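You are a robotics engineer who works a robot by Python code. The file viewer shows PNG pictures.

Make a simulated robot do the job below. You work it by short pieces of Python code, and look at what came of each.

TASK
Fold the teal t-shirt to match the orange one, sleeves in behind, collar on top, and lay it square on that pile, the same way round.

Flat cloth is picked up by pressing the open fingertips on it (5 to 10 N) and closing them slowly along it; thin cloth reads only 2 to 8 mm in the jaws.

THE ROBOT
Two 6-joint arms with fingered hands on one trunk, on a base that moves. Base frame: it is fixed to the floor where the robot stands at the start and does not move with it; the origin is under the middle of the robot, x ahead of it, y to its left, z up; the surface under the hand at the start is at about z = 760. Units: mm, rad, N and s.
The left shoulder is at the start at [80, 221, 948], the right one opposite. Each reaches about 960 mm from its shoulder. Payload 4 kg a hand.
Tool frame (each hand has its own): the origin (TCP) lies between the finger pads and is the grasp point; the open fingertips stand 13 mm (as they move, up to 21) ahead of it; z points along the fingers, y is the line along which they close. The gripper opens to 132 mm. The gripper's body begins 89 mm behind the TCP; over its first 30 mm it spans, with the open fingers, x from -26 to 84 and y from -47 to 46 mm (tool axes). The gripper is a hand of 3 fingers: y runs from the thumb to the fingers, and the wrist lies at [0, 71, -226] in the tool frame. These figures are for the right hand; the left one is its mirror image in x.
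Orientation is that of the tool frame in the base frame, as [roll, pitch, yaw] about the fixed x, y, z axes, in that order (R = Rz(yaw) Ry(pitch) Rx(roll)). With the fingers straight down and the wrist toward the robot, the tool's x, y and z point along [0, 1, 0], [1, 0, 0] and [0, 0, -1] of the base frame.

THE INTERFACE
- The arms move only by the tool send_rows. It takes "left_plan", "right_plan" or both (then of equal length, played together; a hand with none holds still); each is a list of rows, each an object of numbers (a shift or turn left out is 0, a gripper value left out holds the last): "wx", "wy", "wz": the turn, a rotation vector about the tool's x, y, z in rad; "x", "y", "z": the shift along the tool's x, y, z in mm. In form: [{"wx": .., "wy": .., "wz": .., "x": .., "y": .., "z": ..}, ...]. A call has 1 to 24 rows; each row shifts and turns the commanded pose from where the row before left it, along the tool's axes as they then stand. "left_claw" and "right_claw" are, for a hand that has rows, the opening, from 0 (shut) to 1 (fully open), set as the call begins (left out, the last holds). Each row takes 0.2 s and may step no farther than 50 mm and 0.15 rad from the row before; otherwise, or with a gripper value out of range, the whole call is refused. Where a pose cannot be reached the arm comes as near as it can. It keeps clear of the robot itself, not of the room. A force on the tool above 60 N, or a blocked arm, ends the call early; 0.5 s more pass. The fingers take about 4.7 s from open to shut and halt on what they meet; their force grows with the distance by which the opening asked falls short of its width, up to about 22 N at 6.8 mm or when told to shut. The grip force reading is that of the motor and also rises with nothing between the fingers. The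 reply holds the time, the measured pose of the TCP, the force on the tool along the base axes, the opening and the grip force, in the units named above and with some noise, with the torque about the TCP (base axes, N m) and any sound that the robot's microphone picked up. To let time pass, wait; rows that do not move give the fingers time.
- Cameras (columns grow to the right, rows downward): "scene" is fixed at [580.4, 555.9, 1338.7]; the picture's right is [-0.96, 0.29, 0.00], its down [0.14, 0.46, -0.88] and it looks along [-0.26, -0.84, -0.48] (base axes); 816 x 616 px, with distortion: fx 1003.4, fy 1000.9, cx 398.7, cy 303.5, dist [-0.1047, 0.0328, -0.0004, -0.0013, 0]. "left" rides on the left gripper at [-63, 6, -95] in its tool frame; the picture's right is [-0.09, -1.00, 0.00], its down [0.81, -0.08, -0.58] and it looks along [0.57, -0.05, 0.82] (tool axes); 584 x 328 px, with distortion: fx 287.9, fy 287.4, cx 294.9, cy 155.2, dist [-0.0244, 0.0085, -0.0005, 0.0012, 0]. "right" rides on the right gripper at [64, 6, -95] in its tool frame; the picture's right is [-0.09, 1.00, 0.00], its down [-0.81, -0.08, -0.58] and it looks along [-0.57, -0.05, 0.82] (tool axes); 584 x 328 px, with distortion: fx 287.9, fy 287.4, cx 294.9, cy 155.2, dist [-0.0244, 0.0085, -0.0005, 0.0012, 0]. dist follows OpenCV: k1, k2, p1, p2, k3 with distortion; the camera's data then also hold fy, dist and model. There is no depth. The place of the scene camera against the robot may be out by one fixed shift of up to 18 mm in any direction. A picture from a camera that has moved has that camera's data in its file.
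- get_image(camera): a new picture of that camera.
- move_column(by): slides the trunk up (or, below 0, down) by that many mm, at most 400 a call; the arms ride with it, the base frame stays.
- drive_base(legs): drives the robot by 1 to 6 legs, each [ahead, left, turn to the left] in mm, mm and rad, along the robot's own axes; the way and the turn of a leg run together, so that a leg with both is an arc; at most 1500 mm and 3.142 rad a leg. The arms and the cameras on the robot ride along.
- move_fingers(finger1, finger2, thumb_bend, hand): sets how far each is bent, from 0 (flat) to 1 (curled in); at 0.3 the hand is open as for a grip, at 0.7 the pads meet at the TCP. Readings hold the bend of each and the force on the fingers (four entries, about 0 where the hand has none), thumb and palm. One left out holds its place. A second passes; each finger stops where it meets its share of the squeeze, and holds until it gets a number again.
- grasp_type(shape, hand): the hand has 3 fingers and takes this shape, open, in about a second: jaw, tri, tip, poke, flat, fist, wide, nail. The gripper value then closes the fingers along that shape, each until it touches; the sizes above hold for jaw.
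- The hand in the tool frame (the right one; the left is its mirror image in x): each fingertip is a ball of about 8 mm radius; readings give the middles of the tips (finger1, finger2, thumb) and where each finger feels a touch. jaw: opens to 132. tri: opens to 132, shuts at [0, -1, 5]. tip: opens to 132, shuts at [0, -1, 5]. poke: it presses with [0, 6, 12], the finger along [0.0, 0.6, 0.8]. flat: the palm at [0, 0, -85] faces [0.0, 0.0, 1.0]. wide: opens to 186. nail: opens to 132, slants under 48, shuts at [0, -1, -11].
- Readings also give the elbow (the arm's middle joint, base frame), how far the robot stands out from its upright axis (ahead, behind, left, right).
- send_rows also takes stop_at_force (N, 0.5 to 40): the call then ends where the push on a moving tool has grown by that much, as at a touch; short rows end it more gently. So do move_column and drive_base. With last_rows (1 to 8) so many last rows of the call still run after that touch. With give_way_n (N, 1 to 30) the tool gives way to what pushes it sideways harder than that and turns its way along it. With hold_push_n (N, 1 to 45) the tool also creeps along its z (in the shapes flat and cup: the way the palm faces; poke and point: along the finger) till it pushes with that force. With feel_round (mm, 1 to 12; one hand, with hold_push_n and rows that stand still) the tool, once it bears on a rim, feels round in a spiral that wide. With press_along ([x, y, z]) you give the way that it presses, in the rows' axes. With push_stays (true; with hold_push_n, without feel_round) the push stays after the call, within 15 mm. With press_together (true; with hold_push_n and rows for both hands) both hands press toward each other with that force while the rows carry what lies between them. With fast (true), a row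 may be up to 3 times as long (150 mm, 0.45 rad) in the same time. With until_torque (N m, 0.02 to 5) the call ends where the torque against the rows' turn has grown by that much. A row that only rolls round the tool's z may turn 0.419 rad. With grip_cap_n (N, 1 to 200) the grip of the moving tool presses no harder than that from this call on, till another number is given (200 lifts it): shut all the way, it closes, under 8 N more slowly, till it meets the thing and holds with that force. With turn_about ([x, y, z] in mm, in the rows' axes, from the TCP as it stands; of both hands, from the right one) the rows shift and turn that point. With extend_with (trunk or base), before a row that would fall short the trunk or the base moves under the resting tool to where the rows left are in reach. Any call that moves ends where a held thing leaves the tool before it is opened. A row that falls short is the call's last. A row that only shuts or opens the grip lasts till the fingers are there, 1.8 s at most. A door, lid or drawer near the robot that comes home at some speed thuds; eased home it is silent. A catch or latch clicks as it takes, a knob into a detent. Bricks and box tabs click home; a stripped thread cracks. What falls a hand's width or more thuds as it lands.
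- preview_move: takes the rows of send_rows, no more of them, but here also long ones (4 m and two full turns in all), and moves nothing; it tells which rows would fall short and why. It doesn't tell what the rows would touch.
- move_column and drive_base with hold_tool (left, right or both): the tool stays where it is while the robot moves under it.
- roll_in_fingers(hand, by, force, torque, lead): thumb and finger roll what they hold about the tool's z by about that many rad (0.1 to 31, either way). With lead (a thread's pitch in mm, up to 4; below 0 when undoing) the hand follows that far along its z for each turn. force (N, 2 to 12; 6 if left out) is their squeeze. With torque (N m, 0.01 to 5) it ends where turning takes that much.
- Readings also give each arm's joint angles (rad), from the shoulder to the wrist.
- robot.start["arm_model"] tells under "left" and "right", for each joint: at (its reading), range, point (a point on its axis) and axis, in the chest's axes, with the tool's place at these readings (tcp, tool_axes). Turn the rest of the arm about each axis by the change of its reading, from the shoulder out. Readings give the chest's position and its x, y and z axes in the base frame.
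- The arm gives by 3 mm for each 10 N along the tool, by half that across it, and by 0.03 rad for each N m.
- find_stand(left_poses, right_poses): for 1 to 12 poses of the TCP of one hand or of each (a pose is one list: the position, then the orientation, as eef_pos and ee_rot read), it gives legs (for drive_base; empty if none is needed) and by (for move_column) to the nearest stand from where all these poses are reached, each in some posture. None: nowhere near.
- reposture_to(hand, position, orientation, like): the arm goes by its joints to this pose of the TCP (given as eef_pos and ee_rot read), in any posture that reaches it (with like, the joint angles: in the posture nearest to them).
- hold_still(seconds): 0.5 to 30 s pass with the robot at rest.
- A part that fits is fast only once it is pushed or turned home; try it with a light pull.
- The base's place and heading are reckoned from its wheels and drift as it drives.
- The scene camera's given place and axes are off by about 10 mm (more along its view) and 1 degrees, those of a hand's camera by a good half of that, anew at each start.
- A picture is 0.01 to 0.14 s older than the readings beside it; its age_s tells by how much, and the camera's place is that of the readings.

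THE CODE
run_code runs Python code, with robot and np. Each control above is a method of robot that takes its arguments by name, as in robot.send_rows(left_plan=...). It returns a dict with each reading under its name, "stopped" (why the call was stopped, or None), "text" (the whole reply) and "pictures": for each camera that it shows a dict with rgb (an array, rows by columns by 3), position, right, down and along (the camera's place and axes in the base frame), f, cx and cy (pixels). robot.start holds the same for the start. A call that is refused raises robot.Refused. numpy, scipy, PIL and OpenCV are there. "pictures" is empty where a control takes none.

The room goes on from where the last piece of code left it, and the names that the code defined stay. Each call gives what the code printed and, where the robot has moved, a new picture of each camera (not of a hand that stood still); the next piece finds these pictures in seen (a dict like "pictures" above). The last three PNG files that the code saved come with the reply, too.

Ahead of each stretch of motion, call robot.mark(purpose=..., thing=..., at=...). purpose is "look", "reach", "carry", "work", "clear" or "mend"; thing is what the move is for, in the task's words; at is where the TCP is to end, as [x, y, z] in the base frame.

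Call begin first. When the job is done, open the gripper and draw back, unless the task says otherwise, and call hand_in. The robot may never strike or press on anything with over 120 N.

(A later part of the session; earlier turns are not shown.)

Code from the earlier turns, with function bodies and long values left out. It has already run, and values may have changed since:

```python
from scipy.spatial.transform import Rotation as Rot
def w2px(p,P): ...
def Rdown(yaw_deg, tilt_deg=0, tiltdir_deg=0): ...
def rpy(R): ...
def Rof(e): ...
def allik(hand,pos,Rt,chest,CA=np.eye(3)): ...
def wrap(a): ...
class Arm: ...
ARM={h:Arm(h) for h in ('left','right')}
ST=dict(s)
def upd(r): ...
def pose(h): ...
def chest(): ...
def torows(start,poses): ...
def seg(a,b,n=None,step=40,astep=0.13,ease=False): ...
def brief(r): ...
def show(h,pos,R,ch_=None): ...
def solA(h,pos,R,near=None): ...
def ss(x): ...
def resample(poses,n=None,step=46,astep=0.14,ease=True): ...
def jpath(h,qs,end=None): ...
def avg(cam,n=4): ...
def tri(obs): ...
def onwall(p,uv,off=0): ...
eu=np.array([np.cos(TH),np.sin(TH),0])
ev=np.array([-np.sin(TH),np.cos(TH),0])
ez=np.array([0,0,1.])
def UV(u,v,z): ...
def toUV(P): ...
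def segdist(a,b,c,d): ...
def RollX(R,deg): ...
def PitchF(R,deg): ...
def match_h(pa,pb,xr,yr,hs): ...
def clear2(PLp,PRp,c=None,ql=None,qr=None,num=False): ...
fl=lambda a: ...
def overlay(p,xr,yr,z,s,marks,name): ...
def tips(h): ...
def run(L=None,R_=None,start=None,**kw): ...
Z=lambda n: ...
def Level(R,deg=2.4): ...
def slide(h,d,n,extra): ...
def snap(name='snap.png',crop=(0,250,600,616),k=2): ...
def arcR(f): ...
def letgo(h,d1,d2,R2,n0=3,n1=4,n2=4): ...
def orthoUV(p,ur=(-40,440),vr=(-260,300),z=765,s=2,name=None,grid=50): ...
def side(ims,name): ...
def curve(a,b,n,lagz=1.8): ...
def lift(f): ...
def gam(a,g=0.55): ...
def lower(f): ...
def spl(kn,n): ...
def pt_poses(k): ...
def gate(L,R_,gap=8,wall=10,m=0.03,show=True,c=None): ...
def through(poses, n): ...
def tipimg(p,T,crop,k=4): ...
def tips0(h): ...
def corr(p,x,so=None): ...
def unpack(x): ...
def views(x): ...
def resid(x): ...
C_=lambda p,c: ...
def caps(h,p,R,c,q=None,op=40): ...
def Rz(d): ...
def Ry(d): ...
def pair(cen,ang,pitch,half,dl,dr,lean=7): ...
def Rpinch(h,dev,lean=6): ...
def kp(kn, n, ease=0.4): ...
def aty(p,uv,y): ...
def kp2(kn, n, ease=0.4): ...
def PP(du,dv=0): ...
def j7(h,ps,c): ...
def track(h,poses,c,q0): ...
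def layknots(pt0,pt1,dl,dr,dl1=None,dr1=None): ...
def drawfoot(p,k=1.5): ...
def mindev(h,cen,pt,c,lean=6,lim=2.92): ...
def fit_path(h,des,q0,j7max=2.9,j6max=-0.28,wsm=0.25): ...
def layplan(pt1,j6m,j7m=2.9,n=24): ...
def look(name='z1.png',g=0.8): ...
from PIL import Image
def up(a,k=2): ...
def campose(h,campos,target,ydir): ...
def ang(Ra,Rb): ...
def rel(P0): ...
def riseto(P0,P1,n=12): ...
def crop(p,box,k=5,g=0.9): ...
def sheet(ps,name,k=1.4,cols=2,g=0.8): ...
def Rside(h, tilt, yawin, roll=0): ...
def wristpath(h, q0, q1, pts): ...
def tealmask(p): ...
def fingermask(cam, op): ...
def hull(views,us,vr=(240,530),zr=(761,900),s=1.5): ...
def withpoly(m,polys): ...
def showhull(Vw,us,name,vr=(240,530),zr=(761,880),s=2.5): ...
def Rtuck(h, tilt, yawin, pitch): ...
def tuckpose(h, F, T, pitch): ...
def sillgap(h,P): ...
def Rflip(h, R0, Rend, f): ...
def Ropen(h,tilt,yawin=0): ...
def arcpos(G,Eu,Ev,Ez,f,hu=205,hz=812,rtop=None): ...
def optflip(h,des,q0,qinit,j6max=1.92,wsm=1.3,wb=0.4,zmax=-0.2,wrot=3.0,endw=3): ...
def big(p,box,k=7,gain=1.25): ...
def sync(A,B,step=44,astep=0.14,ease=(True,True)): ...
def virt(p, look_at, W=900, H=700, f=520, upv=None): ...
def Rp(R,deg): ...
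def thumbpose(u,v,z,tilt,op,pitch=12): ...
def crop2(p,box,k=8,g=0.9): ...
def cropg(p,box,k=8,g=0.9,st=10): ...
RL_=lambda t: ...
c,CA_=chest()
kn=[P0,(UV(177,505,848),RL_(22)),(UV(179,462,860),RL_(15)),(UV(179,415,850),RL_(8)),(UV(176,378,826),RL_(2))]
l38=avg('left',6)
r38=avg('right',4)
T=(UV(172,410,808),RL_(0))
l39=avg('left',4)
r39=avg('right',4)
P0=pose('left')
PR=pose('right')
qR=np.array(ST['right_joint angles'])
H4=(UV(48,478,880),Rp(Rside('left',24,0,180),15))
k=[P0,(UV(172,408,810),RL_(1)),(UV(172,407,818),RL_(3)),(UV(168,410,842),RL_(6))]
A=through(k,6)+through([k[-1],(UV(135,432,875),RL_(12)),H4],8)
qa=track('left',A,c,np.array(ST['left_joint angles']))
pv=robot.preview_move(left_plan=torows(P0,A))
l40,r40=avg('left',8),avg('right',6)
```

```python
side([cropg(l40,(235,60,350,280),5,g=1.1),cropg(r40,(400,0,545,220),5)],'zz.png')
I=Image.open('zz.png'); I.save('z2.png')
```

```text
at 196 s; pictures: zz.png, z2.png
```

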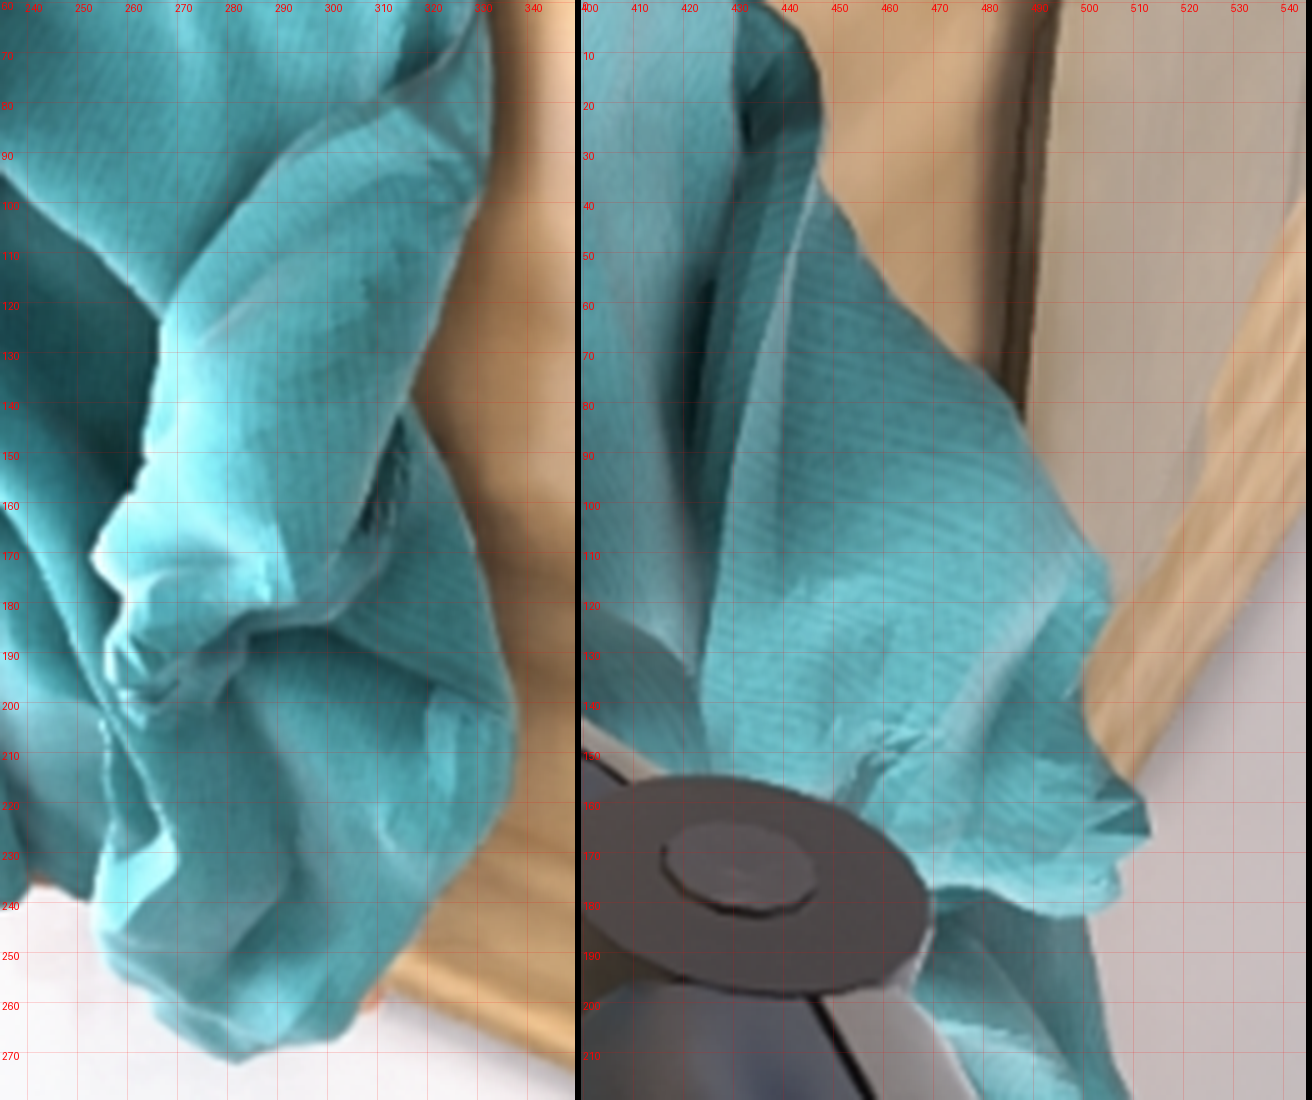

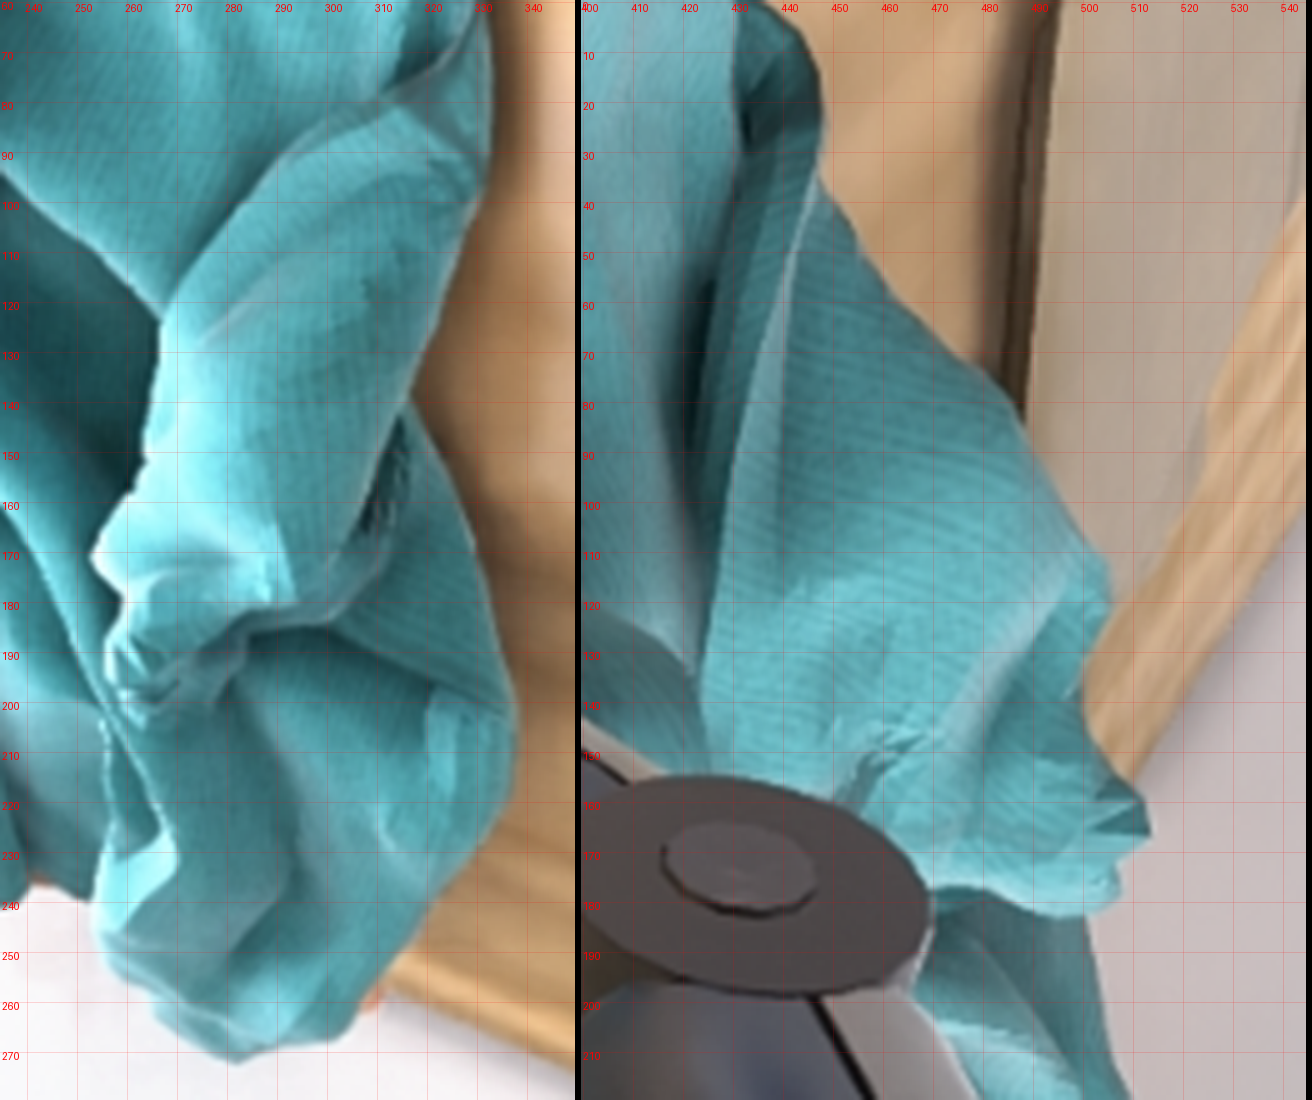

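```python
a_,b_=C_(l40,'left'),C_(r40,'right')
for nm,pa_,pb_ in [('end',(263,202),(511,165)),('end2',(257,192),(500,181)),('hump',(291,178),(503,116)),('low',(260,158),(455,152)),('root',(314,81),(446,36)),('foot',(267,122),(423,125))]:
    X,e=tri([(a_,np.array(pa_,float)),(b_,np.array(pb_,float))]); print(nm,toUV(X).round(),X[2].round(),e)
```

```text
end [[180. 434.]] 832.0 [array([ 0.6, -0.9]), array([1.1, 0.8])]
end2 [[185. 422.]] 827.0 [array([-1.7,  2.4]), array([-3.3, -2.6])]
hump [[153. 453.]] 818.0 [array([ 0.2, -0.3]), array([0.3, 0.2])]
low [[163. 417.]] 802.0 [array([ 0.8, -1.3]), array([1.5, 1.3])]
root [[ 90. 452.]] 780.0 [array([-1.2,  3.1]), array([-2.1, -2.6])]
foot [[140. 414.]] 781.0 [array([ 0.4, -0.7]), array([0.7, 0.7])]
at 196 s; pictures: none, as the robot has not moved
```

```python
P0=pose('left'); PR=pose('right'); qR=np.array(ST['right_joint angles'])
G=(UV(173,432,827),RL_(10))
A=through([P0,(UV(125,450,868),RL_(16)),(UV(165,435,850),RL_(11)),G],9)
qa=track('left',A,c,np.array(ST['left_joint angles'])); print(min(ARM['left'].margin(q) for q in qa),min(clear2(a,PR,c,q,qR,num=True)[0] for a,q in zip(A,qa)))
robot.mark(purpose='mend',thing='left sleeve of the teal t-shirt',at=[float(x) for x in G[0]])
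r=run(A,None,left_claw=0.33)
la=avg('left',2); ra=avg('right',2)
r=run([(G[0]-2*ez,G[1])]*10,None,left_claw=0.0)
lb=avg('left',3); rb=avg('right',3)
side([virt(C_(la,'left'),G[0],W=600,H=600,f=560),virt(C_(lb,'left'),G[0],W=600,H=600,f=560),virt(C_(rb,'right'),G[0],W=600,H=600,f=1000)],'v.png')
```

```text
0.22285240543605278 84.54576009803597
t 198.8 stopped None
left pos [510.5, 276.2, 827.1] rot [2.96, -0.244, -0.057] F [-4.8, -0.5, -3.4] open 42.6 grip 0.1 q [-0.15, -0.01, 0.0, 1.941, -0.543, -1.712, -1.553]
right pos [393.0, 160.4, 788.3] rot [2.422, -0.117, 2.759] F [0.7, -0.7, 1.9] open 0.0 grip 22.3 q [-0.597, -0.075, 0.0, 1.855, 0.113, -1.824, -0.56]
["left joints allow a turn about the tool's z of: [1.396, -0.349]", 'stops so far: 1']
t 201.3 stopped None
left pos [511.3, 276.6, 825.3] rot [2.969, -0.244, -0.05] F [-5.2, -0.6, -3.8] open 0.0 grip 22.1 q [-0.155, -0.01, 0.0, 1.932, -0.553, -1.712, -1.541]
right pos [393.0, 160.4, 788.3] rot [2.422, -0.117, 2.759] F [0.3, -0.7, 1.8] open 0.0 grip 21.8 q [-0.597, -0.075, 0.0, 1.855, 0.113, -1.824, -0.56]
["left joints allow a turn about the tool's z of: [1.396, -0.349]", 'stops so far: 1']
at 202 s; pictures: scene, left, v.png
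```

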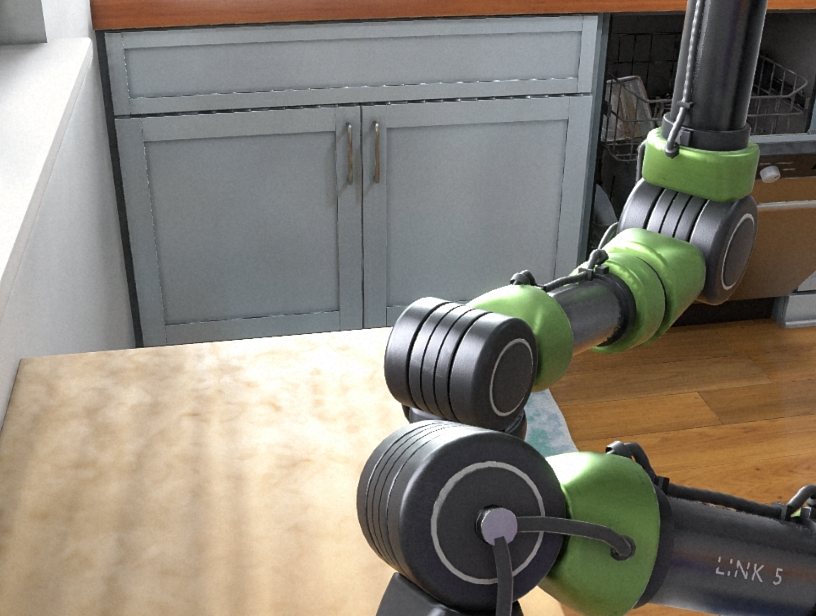

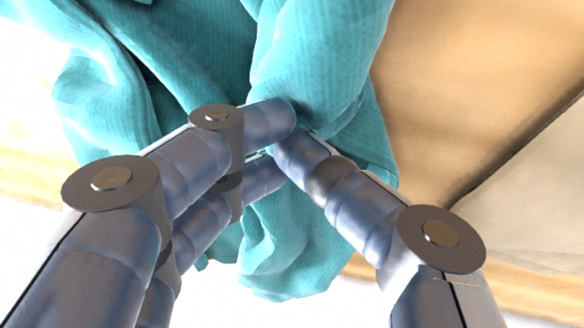

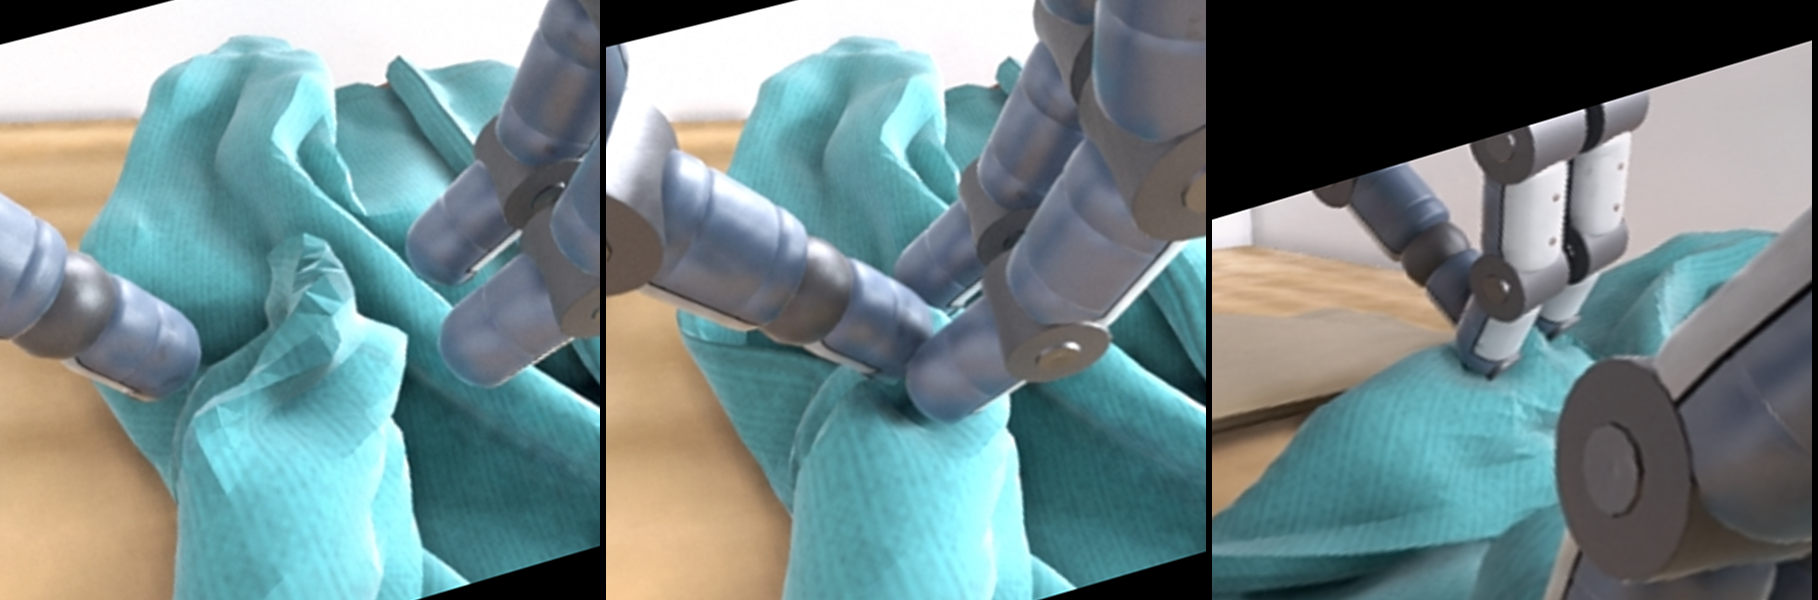

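```python
pa=avg('left',10); pb=avg('right',10)
side([big(pa,(235,85,345,205),k=7,gain=1.0),big(pb,(450,90,560,210),k=7,gain=1.1)],'zz.png')
print(ST['left_fingertips'],ST['left_touch'])
```

```text
[[-12.6, 4.9, 7.7], [12.1, 5.1, 5.8], [0.8, -5.2, 5.3]] [None, None, [-1.5, -24.9, 14.4]]
at 202 s; pictures: zz.png
```

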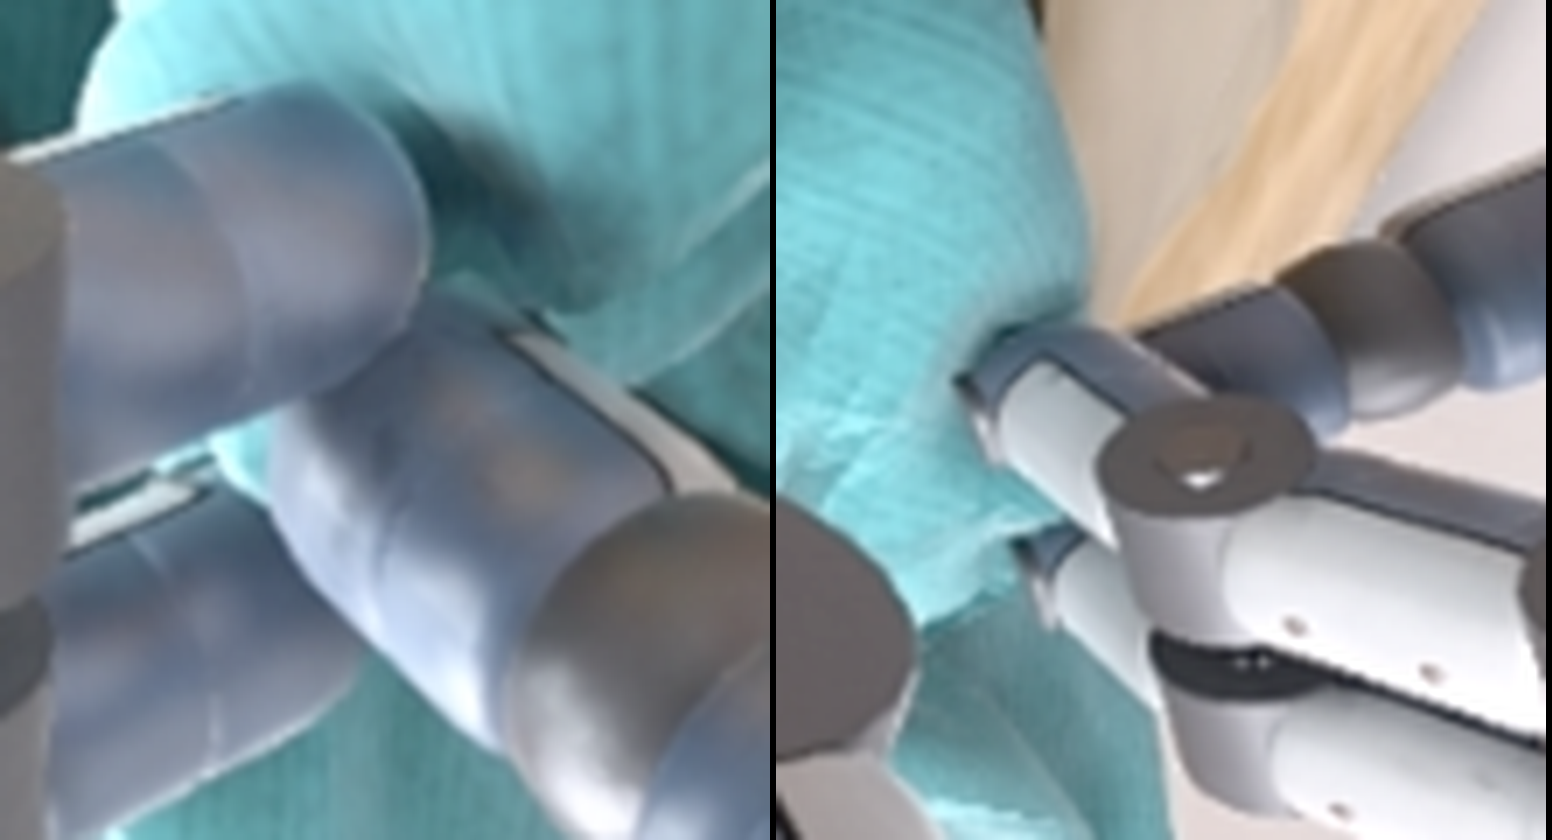

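```python
P0=pose('left')
G=(UV(172,433,810),RL_(10))
A=[(P0[0]+3*ez,P0[1])]*2+[(P0[0]+4*ez,P0[1])]*4+seg((P0[0]+4*ez,P0[1]),G,4,ease=True)
robot.mark(purpose='mend',thing='left sleeve of the teal t-shirt',at=[float(x) for x in G[0]])
r=run(A,None,left_claw=0.35)
la=avg('left',3); ra=avg('right',3)
side([virt(C_(la,'left'),G[0],W=800,H=700,f=620),virt(C_(ra,'right'),G[0],W=800,H=700,f=1100)],'v.png')
```

```text
t 204.0 stopped None
left pos [511.5, 277.8, 810.2] rot [2.967, -0.244, -0.059] F [-4.7, -0.6, -3.8] open 46.9 grip 0.2 q [-0.15, -0.019, 0.0, 1.899, -0.546, -1.669, -1.531]
right pos [393.0, 160.4, 788.3] rot [2.422, -0.117, 2.759] F [0.6, -0.6, 2.1] open 0.0 grip 21.7 q [-0.597, -0.075, 0.0, 1.855, 0.113, -1.824, -0.56]
["left joints allow a turn about the tool's z of: [1.396, -0.524]", 'stops so far: 1']
at 204 s; pictures: scene, left, v.png
```

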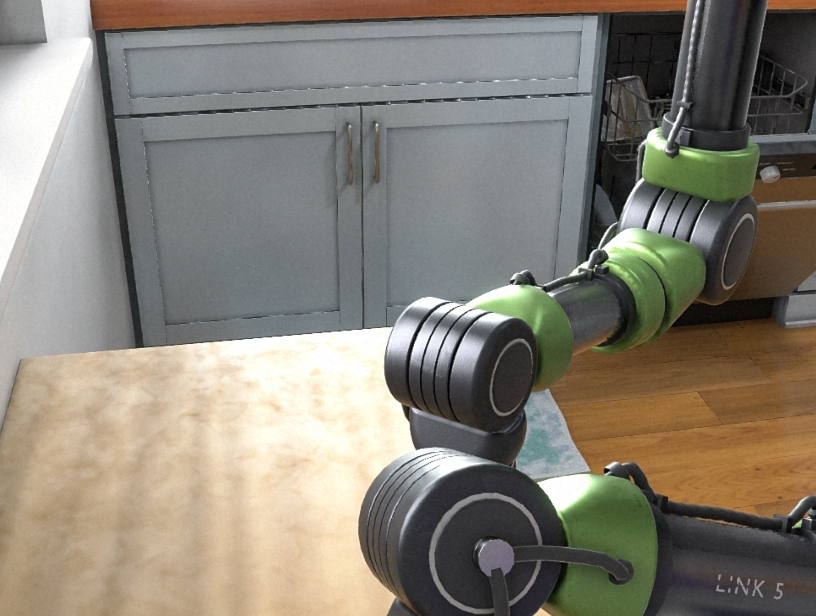

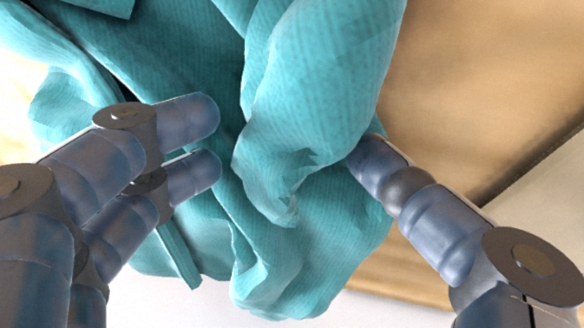

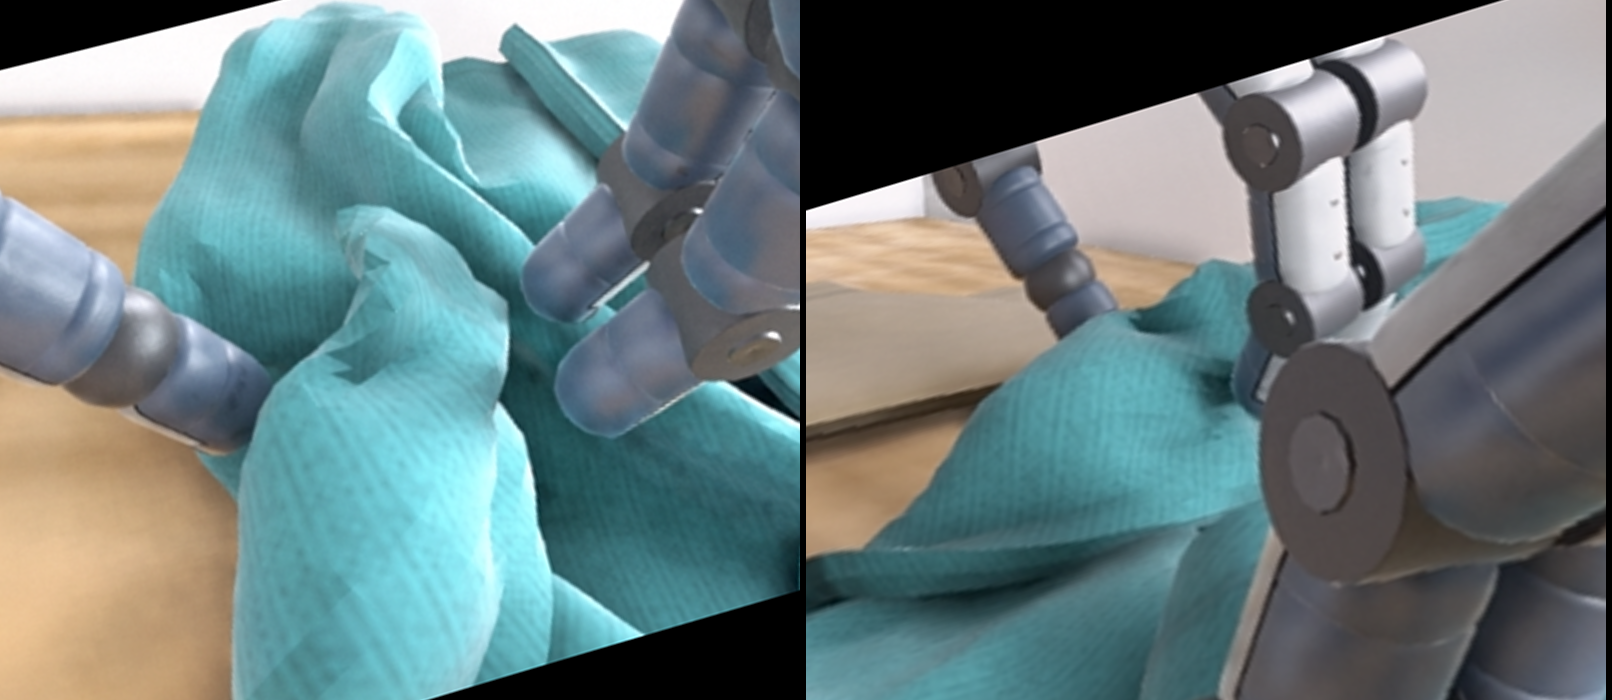

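```python
P0=pose('left')
r=run([(P0[0]+1*eu,P0[1])]*11,None,left_claw=0.0)
lb=avg('left',4); rb=avg('right',3)
side([big(lb,(215,70,375,230),k=5,gain=1.0),virt(C_(rb,'right'),G[0],W=800,H=700,f=1100)],'v.png'); print(ST['left_fingertips'])
```

```text
t 206.8 stopped None
left pos [511.5, 277.8, 810.1] rot [2.969, -0.244, -0.059] F [-4.5, -0.4, -3.5] open 0.0 grip 14.9 q [-0.15, -0.019, 0.0, 1.897, -0.546, -1.669, -1.531]
right pos [393.0, 160.4, 788.3] rot [2.422, -0.117, 2.759] F [0.5, -0.7, 1.8] open 0.0 grip 22.3 q [-0.597, -0.075, 0.0, 1.855, 0.113, -1.824, -0.56]
["left joints allow a turn about the tool's z of: [1.396, -0.524]", 'stops so far: 1']
[[-11.2, 8.3, 6.0], [12.6, 7.3, 6.7], [-0.3, -9.0, 5.9]]
at 207 s; pictures: scene, left, v.png
```

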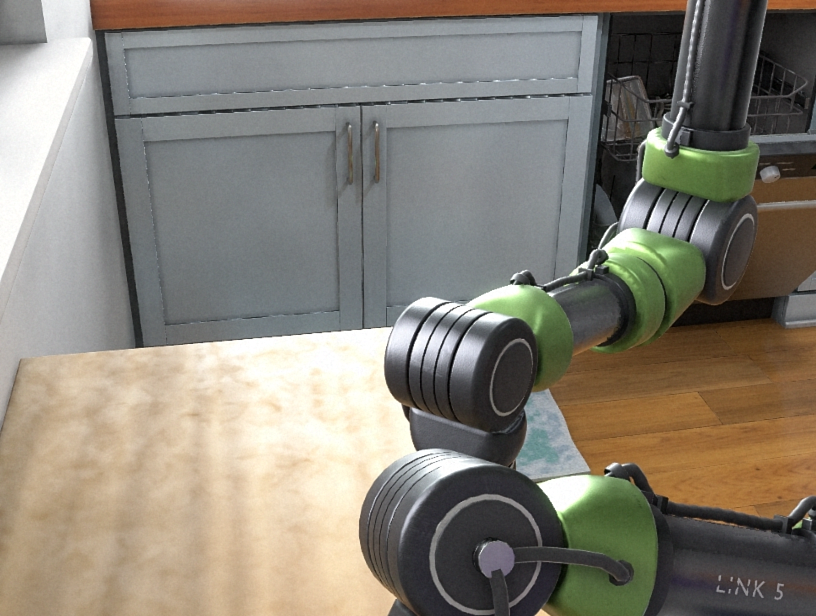

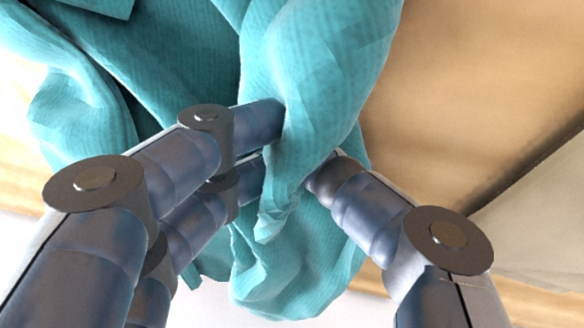

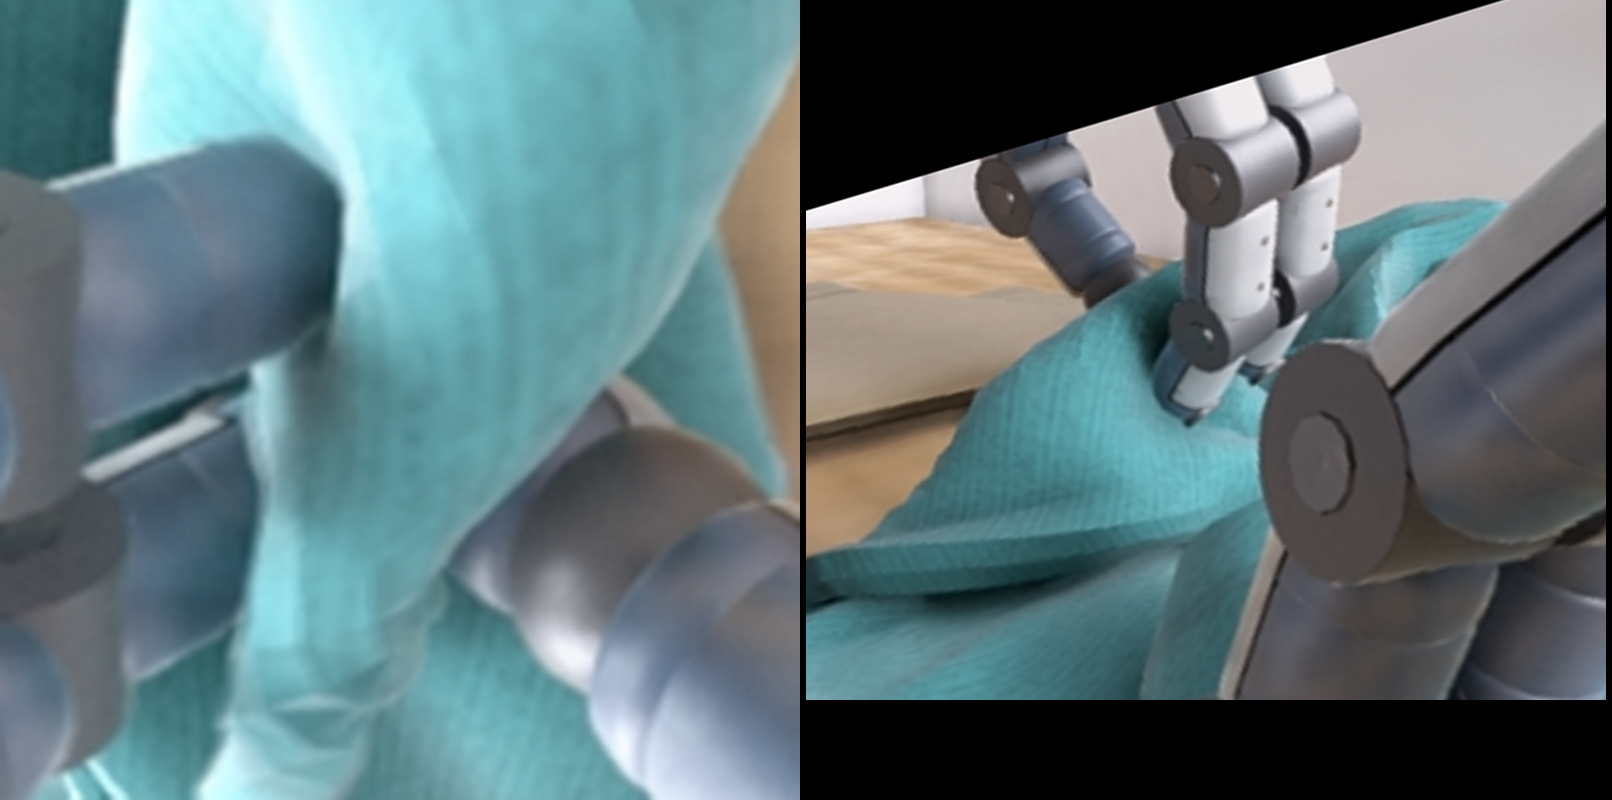

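```python
P0=pose('left')
T=(UV(174,512,815),RL_(36))
A=through([P0,(UV(174,462,830),RL_(20)),(UV(174,492,826),RL_(30)),T],10)
qa=track('left',A,c,np.array(ST['left_joint angles'])); print(min(ARM['left'].margin(q) for q in qa))
robot.mark(purpose='mend',thing='left sleeve of the teal t-shirt',at=[float(x) for x in T[0]])
r=run(A,None)
l41=avg('left',5); r41=avg('right',5)
side([virt(C_(l41,'left'),UV(200,460,800),f=480),virt(C_(r41,'right'),UV(160,450,790),f=760)],'v.png')
```

```text
0.34088970494256654
t 209.6 stopped None
left pos [520.1, 355.9, 814.7] rot [2.511, -0.242, -0.054] F [-4.3, -1.8, -4.8] open 0.0 grip 22.2 q [0.325, 0.07, 0.0, 1.782, 0.026, -1.6, -1.941]
right pos [393.4, 161.4, 788.2] rot [2.42, -0.117, 2.761] F [1.4, 1.6, 1.9] open 0.0 grip 22.2 q [-0.599, -0.073, 0.0, 1.854, 0.113, -1.822, -0.562]
["left joints allow a turn about the tool's z of: [0.873, -0.698]", 'stops so far: 1']
at 210 s; pictures: scene, left, v.png
```

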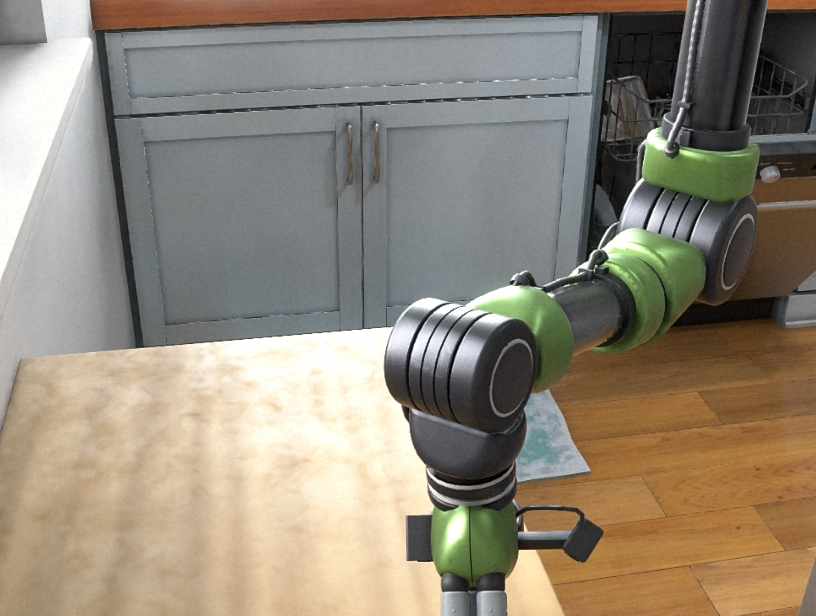

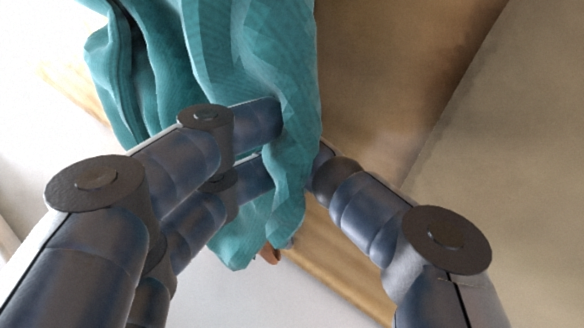

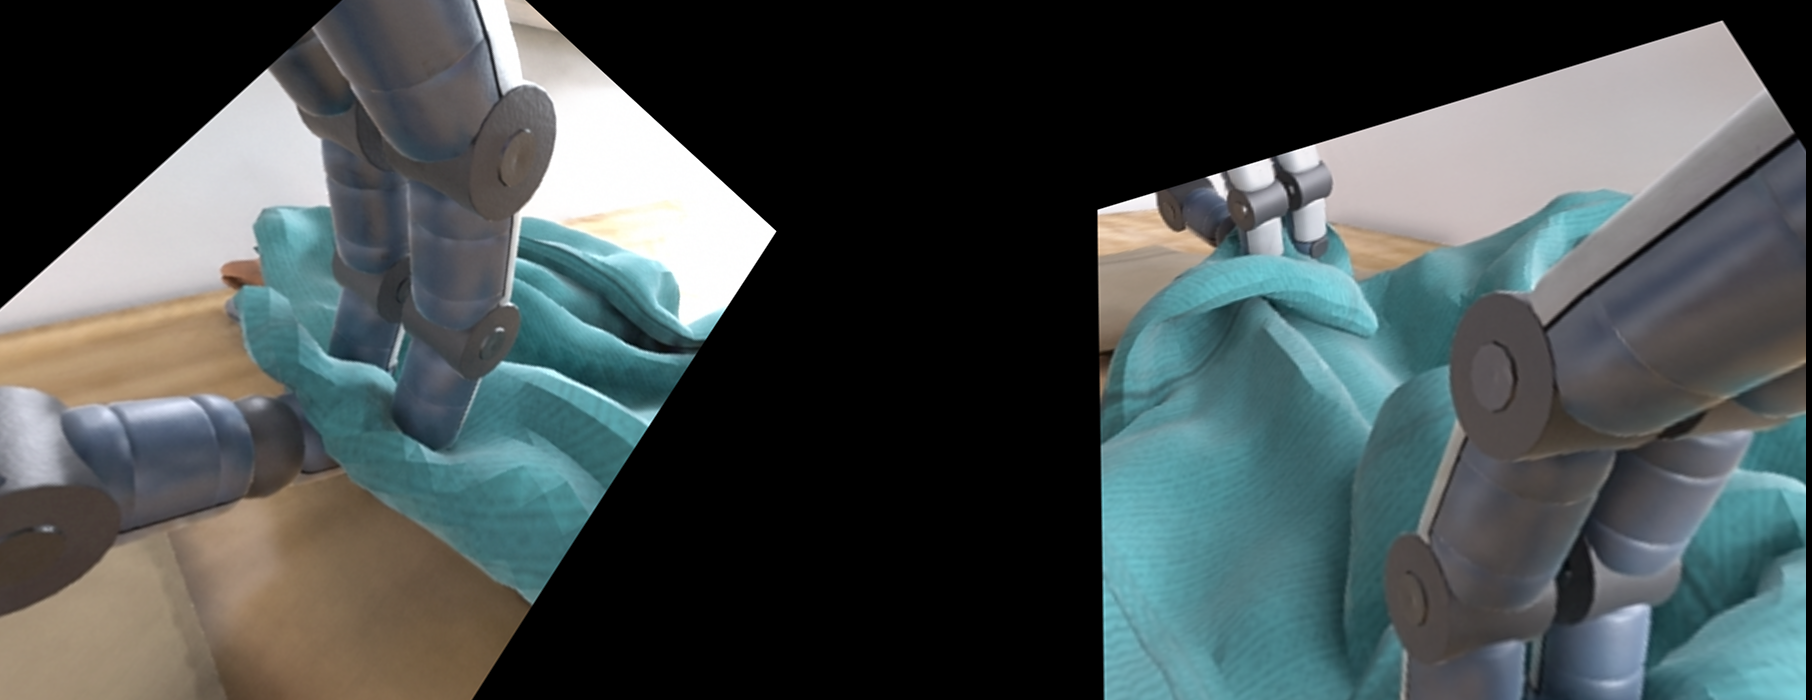

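```python
c,CA_=chest(); PL=pose('left'); PR=pose('right'); qL=np.array(ST['left_joint angles']); qR=np.array(ST['right_joint angles'])
def RR_(tilt,pit=12,yaw=0): return Rot.from_rotvec(ez*np.radians(yaw)).as_matrix()@Rp(Rside('right',tilt,0,180),pit)
# set down first
D=(UV(174,512,797),RL_(40))
A0=seg(PL,D,3,ease=True)
HLh=(UV(300,462,893),RL_(22)); HRh=(UV(128,415,862),RR_(42,14))
kl=[D,(UV(174,515,797),RL_(40)),(UV(174,524,800),RL_(40)),(UV(175,536,815),RL_(38))]
A=through(kl,7)+through([kl[-1],(UV(190,535,860),RL_(33)),(UV(245,497,892),RL_(27)),HLh],11)
kr=[PR,(PR[0]-2*ev+2*ez,PR[1]),(PR[0]-7*ev+8*ez,PR[1]),(PR[0]-13*ev+32*ez,PR[1])]
B=through(kr,7)+through([kr[-1],(UV(78,315,858),seg(PR,HRh,3)[0][1]),(UV(105,368,870),seg(PR,HRh,3)[1][1]),HRh],11)
qa=track('left',A,c,qL); qb=track('right',B,c,qR)
for i in (6,10,14,17): print(clear2(A[i],B[i],c,qa[i],qb[i]),qb[i].round(2))
g=min(clear2(a,b,c,x,y,num=True)[0] for a,b,x,y in zip(A,B,qa,qb)); print(g)
pv=robot.preview_move(left_plan=torows(PL,A0+A),right_plan=torows(PR,[PR]*3+B)); print(pv['text'])
```

```text
gap 179 f/f mL 0.41 mR 0.09 wall 239 277 [-0.57 -0.08  0.    1.95  0.12 -1.92 -0.58]
gap 158 f/f mL 0.30 mR 0.06 wall 222 270 [-0.63 -0.02  0.    2.    0.02 -1.94 -0.67]
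gap 79 elb/f mL 0.25 mR 0.15 wall 161 247 [-0.72  0.12  0.    1.87 -0.09 -1.86 -0.74]
gap 35 elb/wr mL 0.27 mR 0.27 wall 116 240 [-0.76  0.19  0.    1.74 -0.16 -1.74 -0.8 ]
35.636069596410294
every row is in reach
left fingertips at the last pose, as now bent (base frame): [[629.0, 286.0, 887.0], [652.0, 285.0, 893.0], [642.0, 298.0, 887.0]]
right fingertips at the last pose, as now bent (base frame): [[453.0, 271.0, 859.0], [477.0, 271.0, 865.0], [466.0, 260.0, 854.0]]
at 210 s; pictures: scene
```

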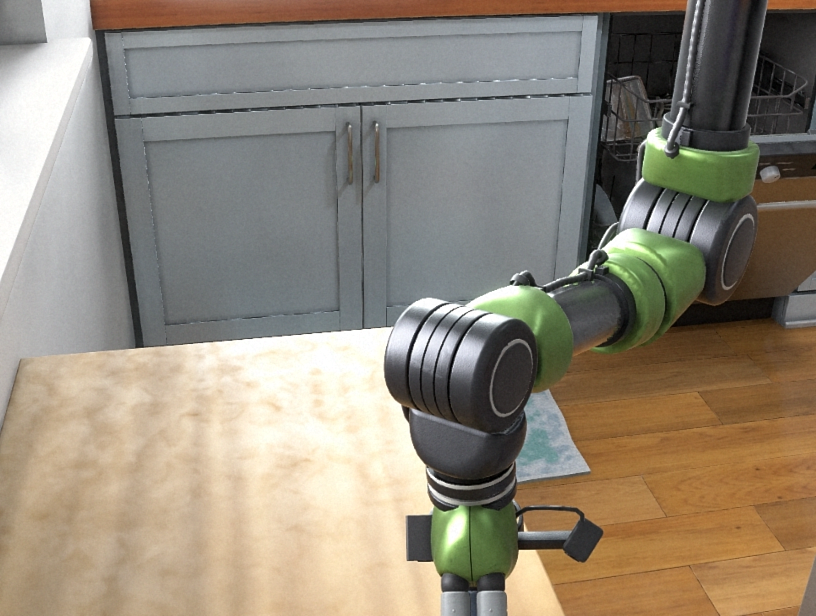

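```python
HLh=(UV(275,455,893),RL_(18))
A=through(kl,7)+through([kl[-1],(UV(187,535,860),RL_(33)),(UV(230,495,892),RL_(25)),HLh],11)
robot.mark(purpose='mend',thing='left sleeve of the teal t-shirt',at=[float(x) for x in D[0]])
r=run(A0,None)
robot.mark(purpose='reach',thing='hem of the teal t-shirt',at=[float(x) for x in HLh[0]])
r=run(A,None,left_claw=0.38)
l42=avg('left',8); r42=avg('right',5)
side([virt(C_(l42,'left'),UV(330,430,815),f=800),virt(C_(r42,'right'),UV(190,450,795),f=760)],'v.png')
```

```text
t 210.7 stopped None
left pos [519.6, 356.5, 796.6] rot [2.448, -0.246, -0.055] F [-3.5, -1.2, -4.0] open 0.0 grip 22.4 q [0.358, 0.075, 0.0, 1.705, 0.094, -1.552, -1.977]
right pos [393.2, 161.2, 788.1] rot [2.42, -0.117, 2.761] F [1.3, 1.5, 1.6] open 0.0 grip 21.7 q [-0.599, -0.075, 0.0, 1.854, 0.113, -1.822, -0.562]
["left joints allow a turn about the tool's z of: [0.873, -0.698]", 'stops so far: 1']
t 215.0 stopped None
left pos [615.0, 290.2, 893.6] rot [2.821, -0.247, -0.059] F [-4.1, -0.3, -4.0] open 50.1 grip 0.2 q [-0.019, 0.3, 0.0, 1.751, -0.375, -1.772, -1.695]
right pos [392.9, 160.5, 788.3] rot [2.422, -0.117, 2.758] F [0.7, -0.1, 1.9] open 0.0 grip 21.9 q [-0.599, -0.075, 0.0, 1.857, 0.113, -1.824, -0.56]
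["left joints allow a turn about the tool's z of: [1.222, -0.349]", 'stops so far: 1']
at 215 s; pictures: scene, left, v.png
```

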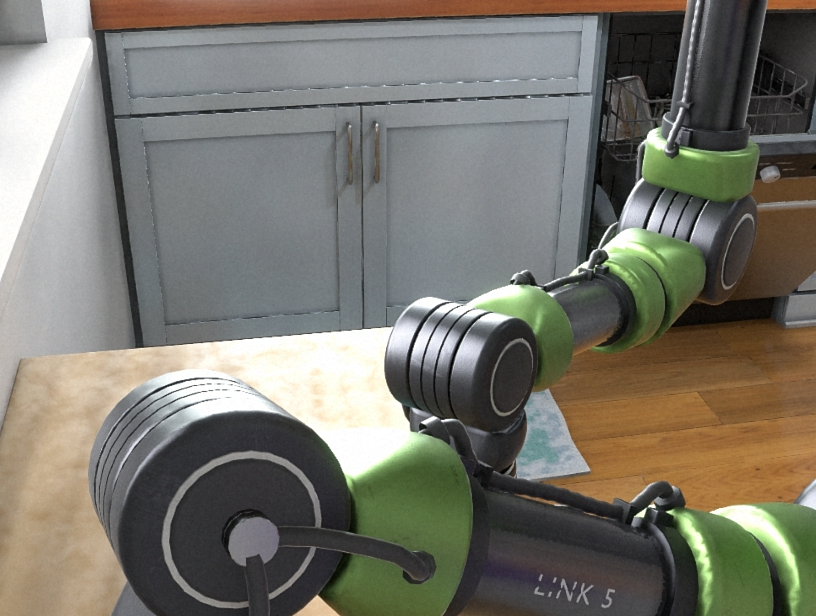

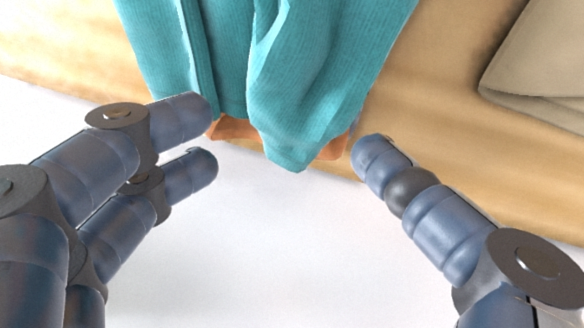

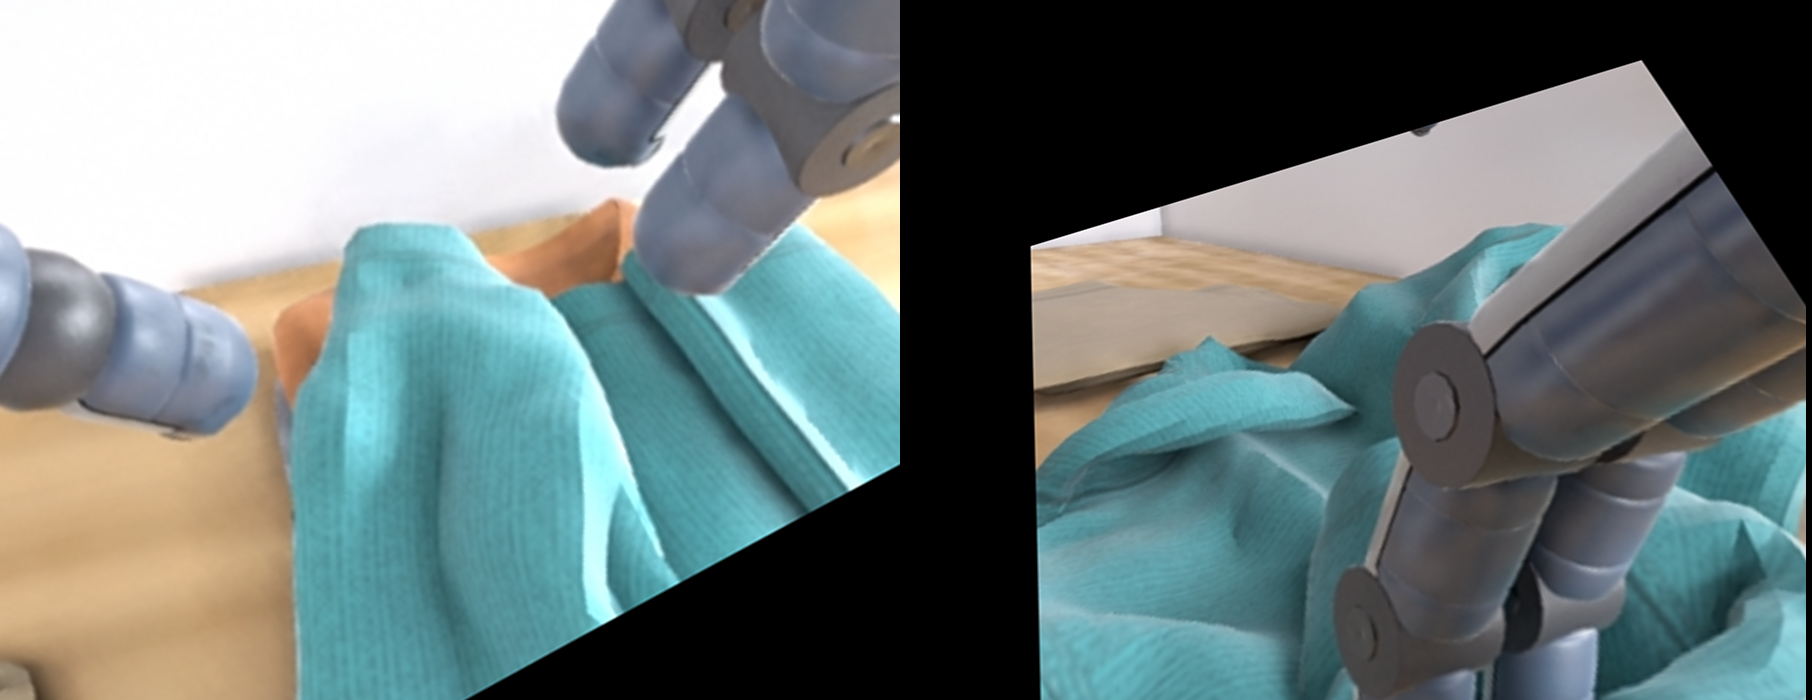

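```python
def ownmask(p,op):
    # own fingers count as unknown
    a=p['rgb'].astype(float); return tealmask(p)
def fingers_poly(closed):
    if closed: return [[(45,175),(180,100),(295,95),(300,140),(290,195),(200,270),(160,328),(0,328),(0,250)],[(270,140),(305,125),(420,200),(500,220),(540,328),(385,328),(375,265),(275,170)]]
    return [[(0,165),(95,100),(215,88),(225,190),(150,240),(110,328),(0,328)],[(345,135),(385,128),(500,225),(584,235),(584,328),(450,328),(400,235),(345,170)]]
Vw=[(C_(l42,'left'),withpoly(tealmask(l42),fingers_poly(False))),(C_(l41,'left'),withpoly(tealmask(l41),fingers_poly(True))),(C_(l40,'left'),withpoly(tealmask(l40),fingers_poly(False))),(C_(la,'left'),withpoly(tealmask(la),fingers_poly(False))),
    (C_(r42,'right'),withpoly(tealmask(r42),[[(330,110),(380,110),(470,160),(470,200),(540,328),(380,328),(300,190)]]))]
showhull(Vw,[270,300,325,345,360,372],'hull.png')
side([cropg(l42,(230,0,430,180),5,g=1.0,st=20),cropg(l41,(190,170,320,290),6,g=0.7)],'zz.png')
```

```text
at 215 s; pictures: hull.png, zz.png
```

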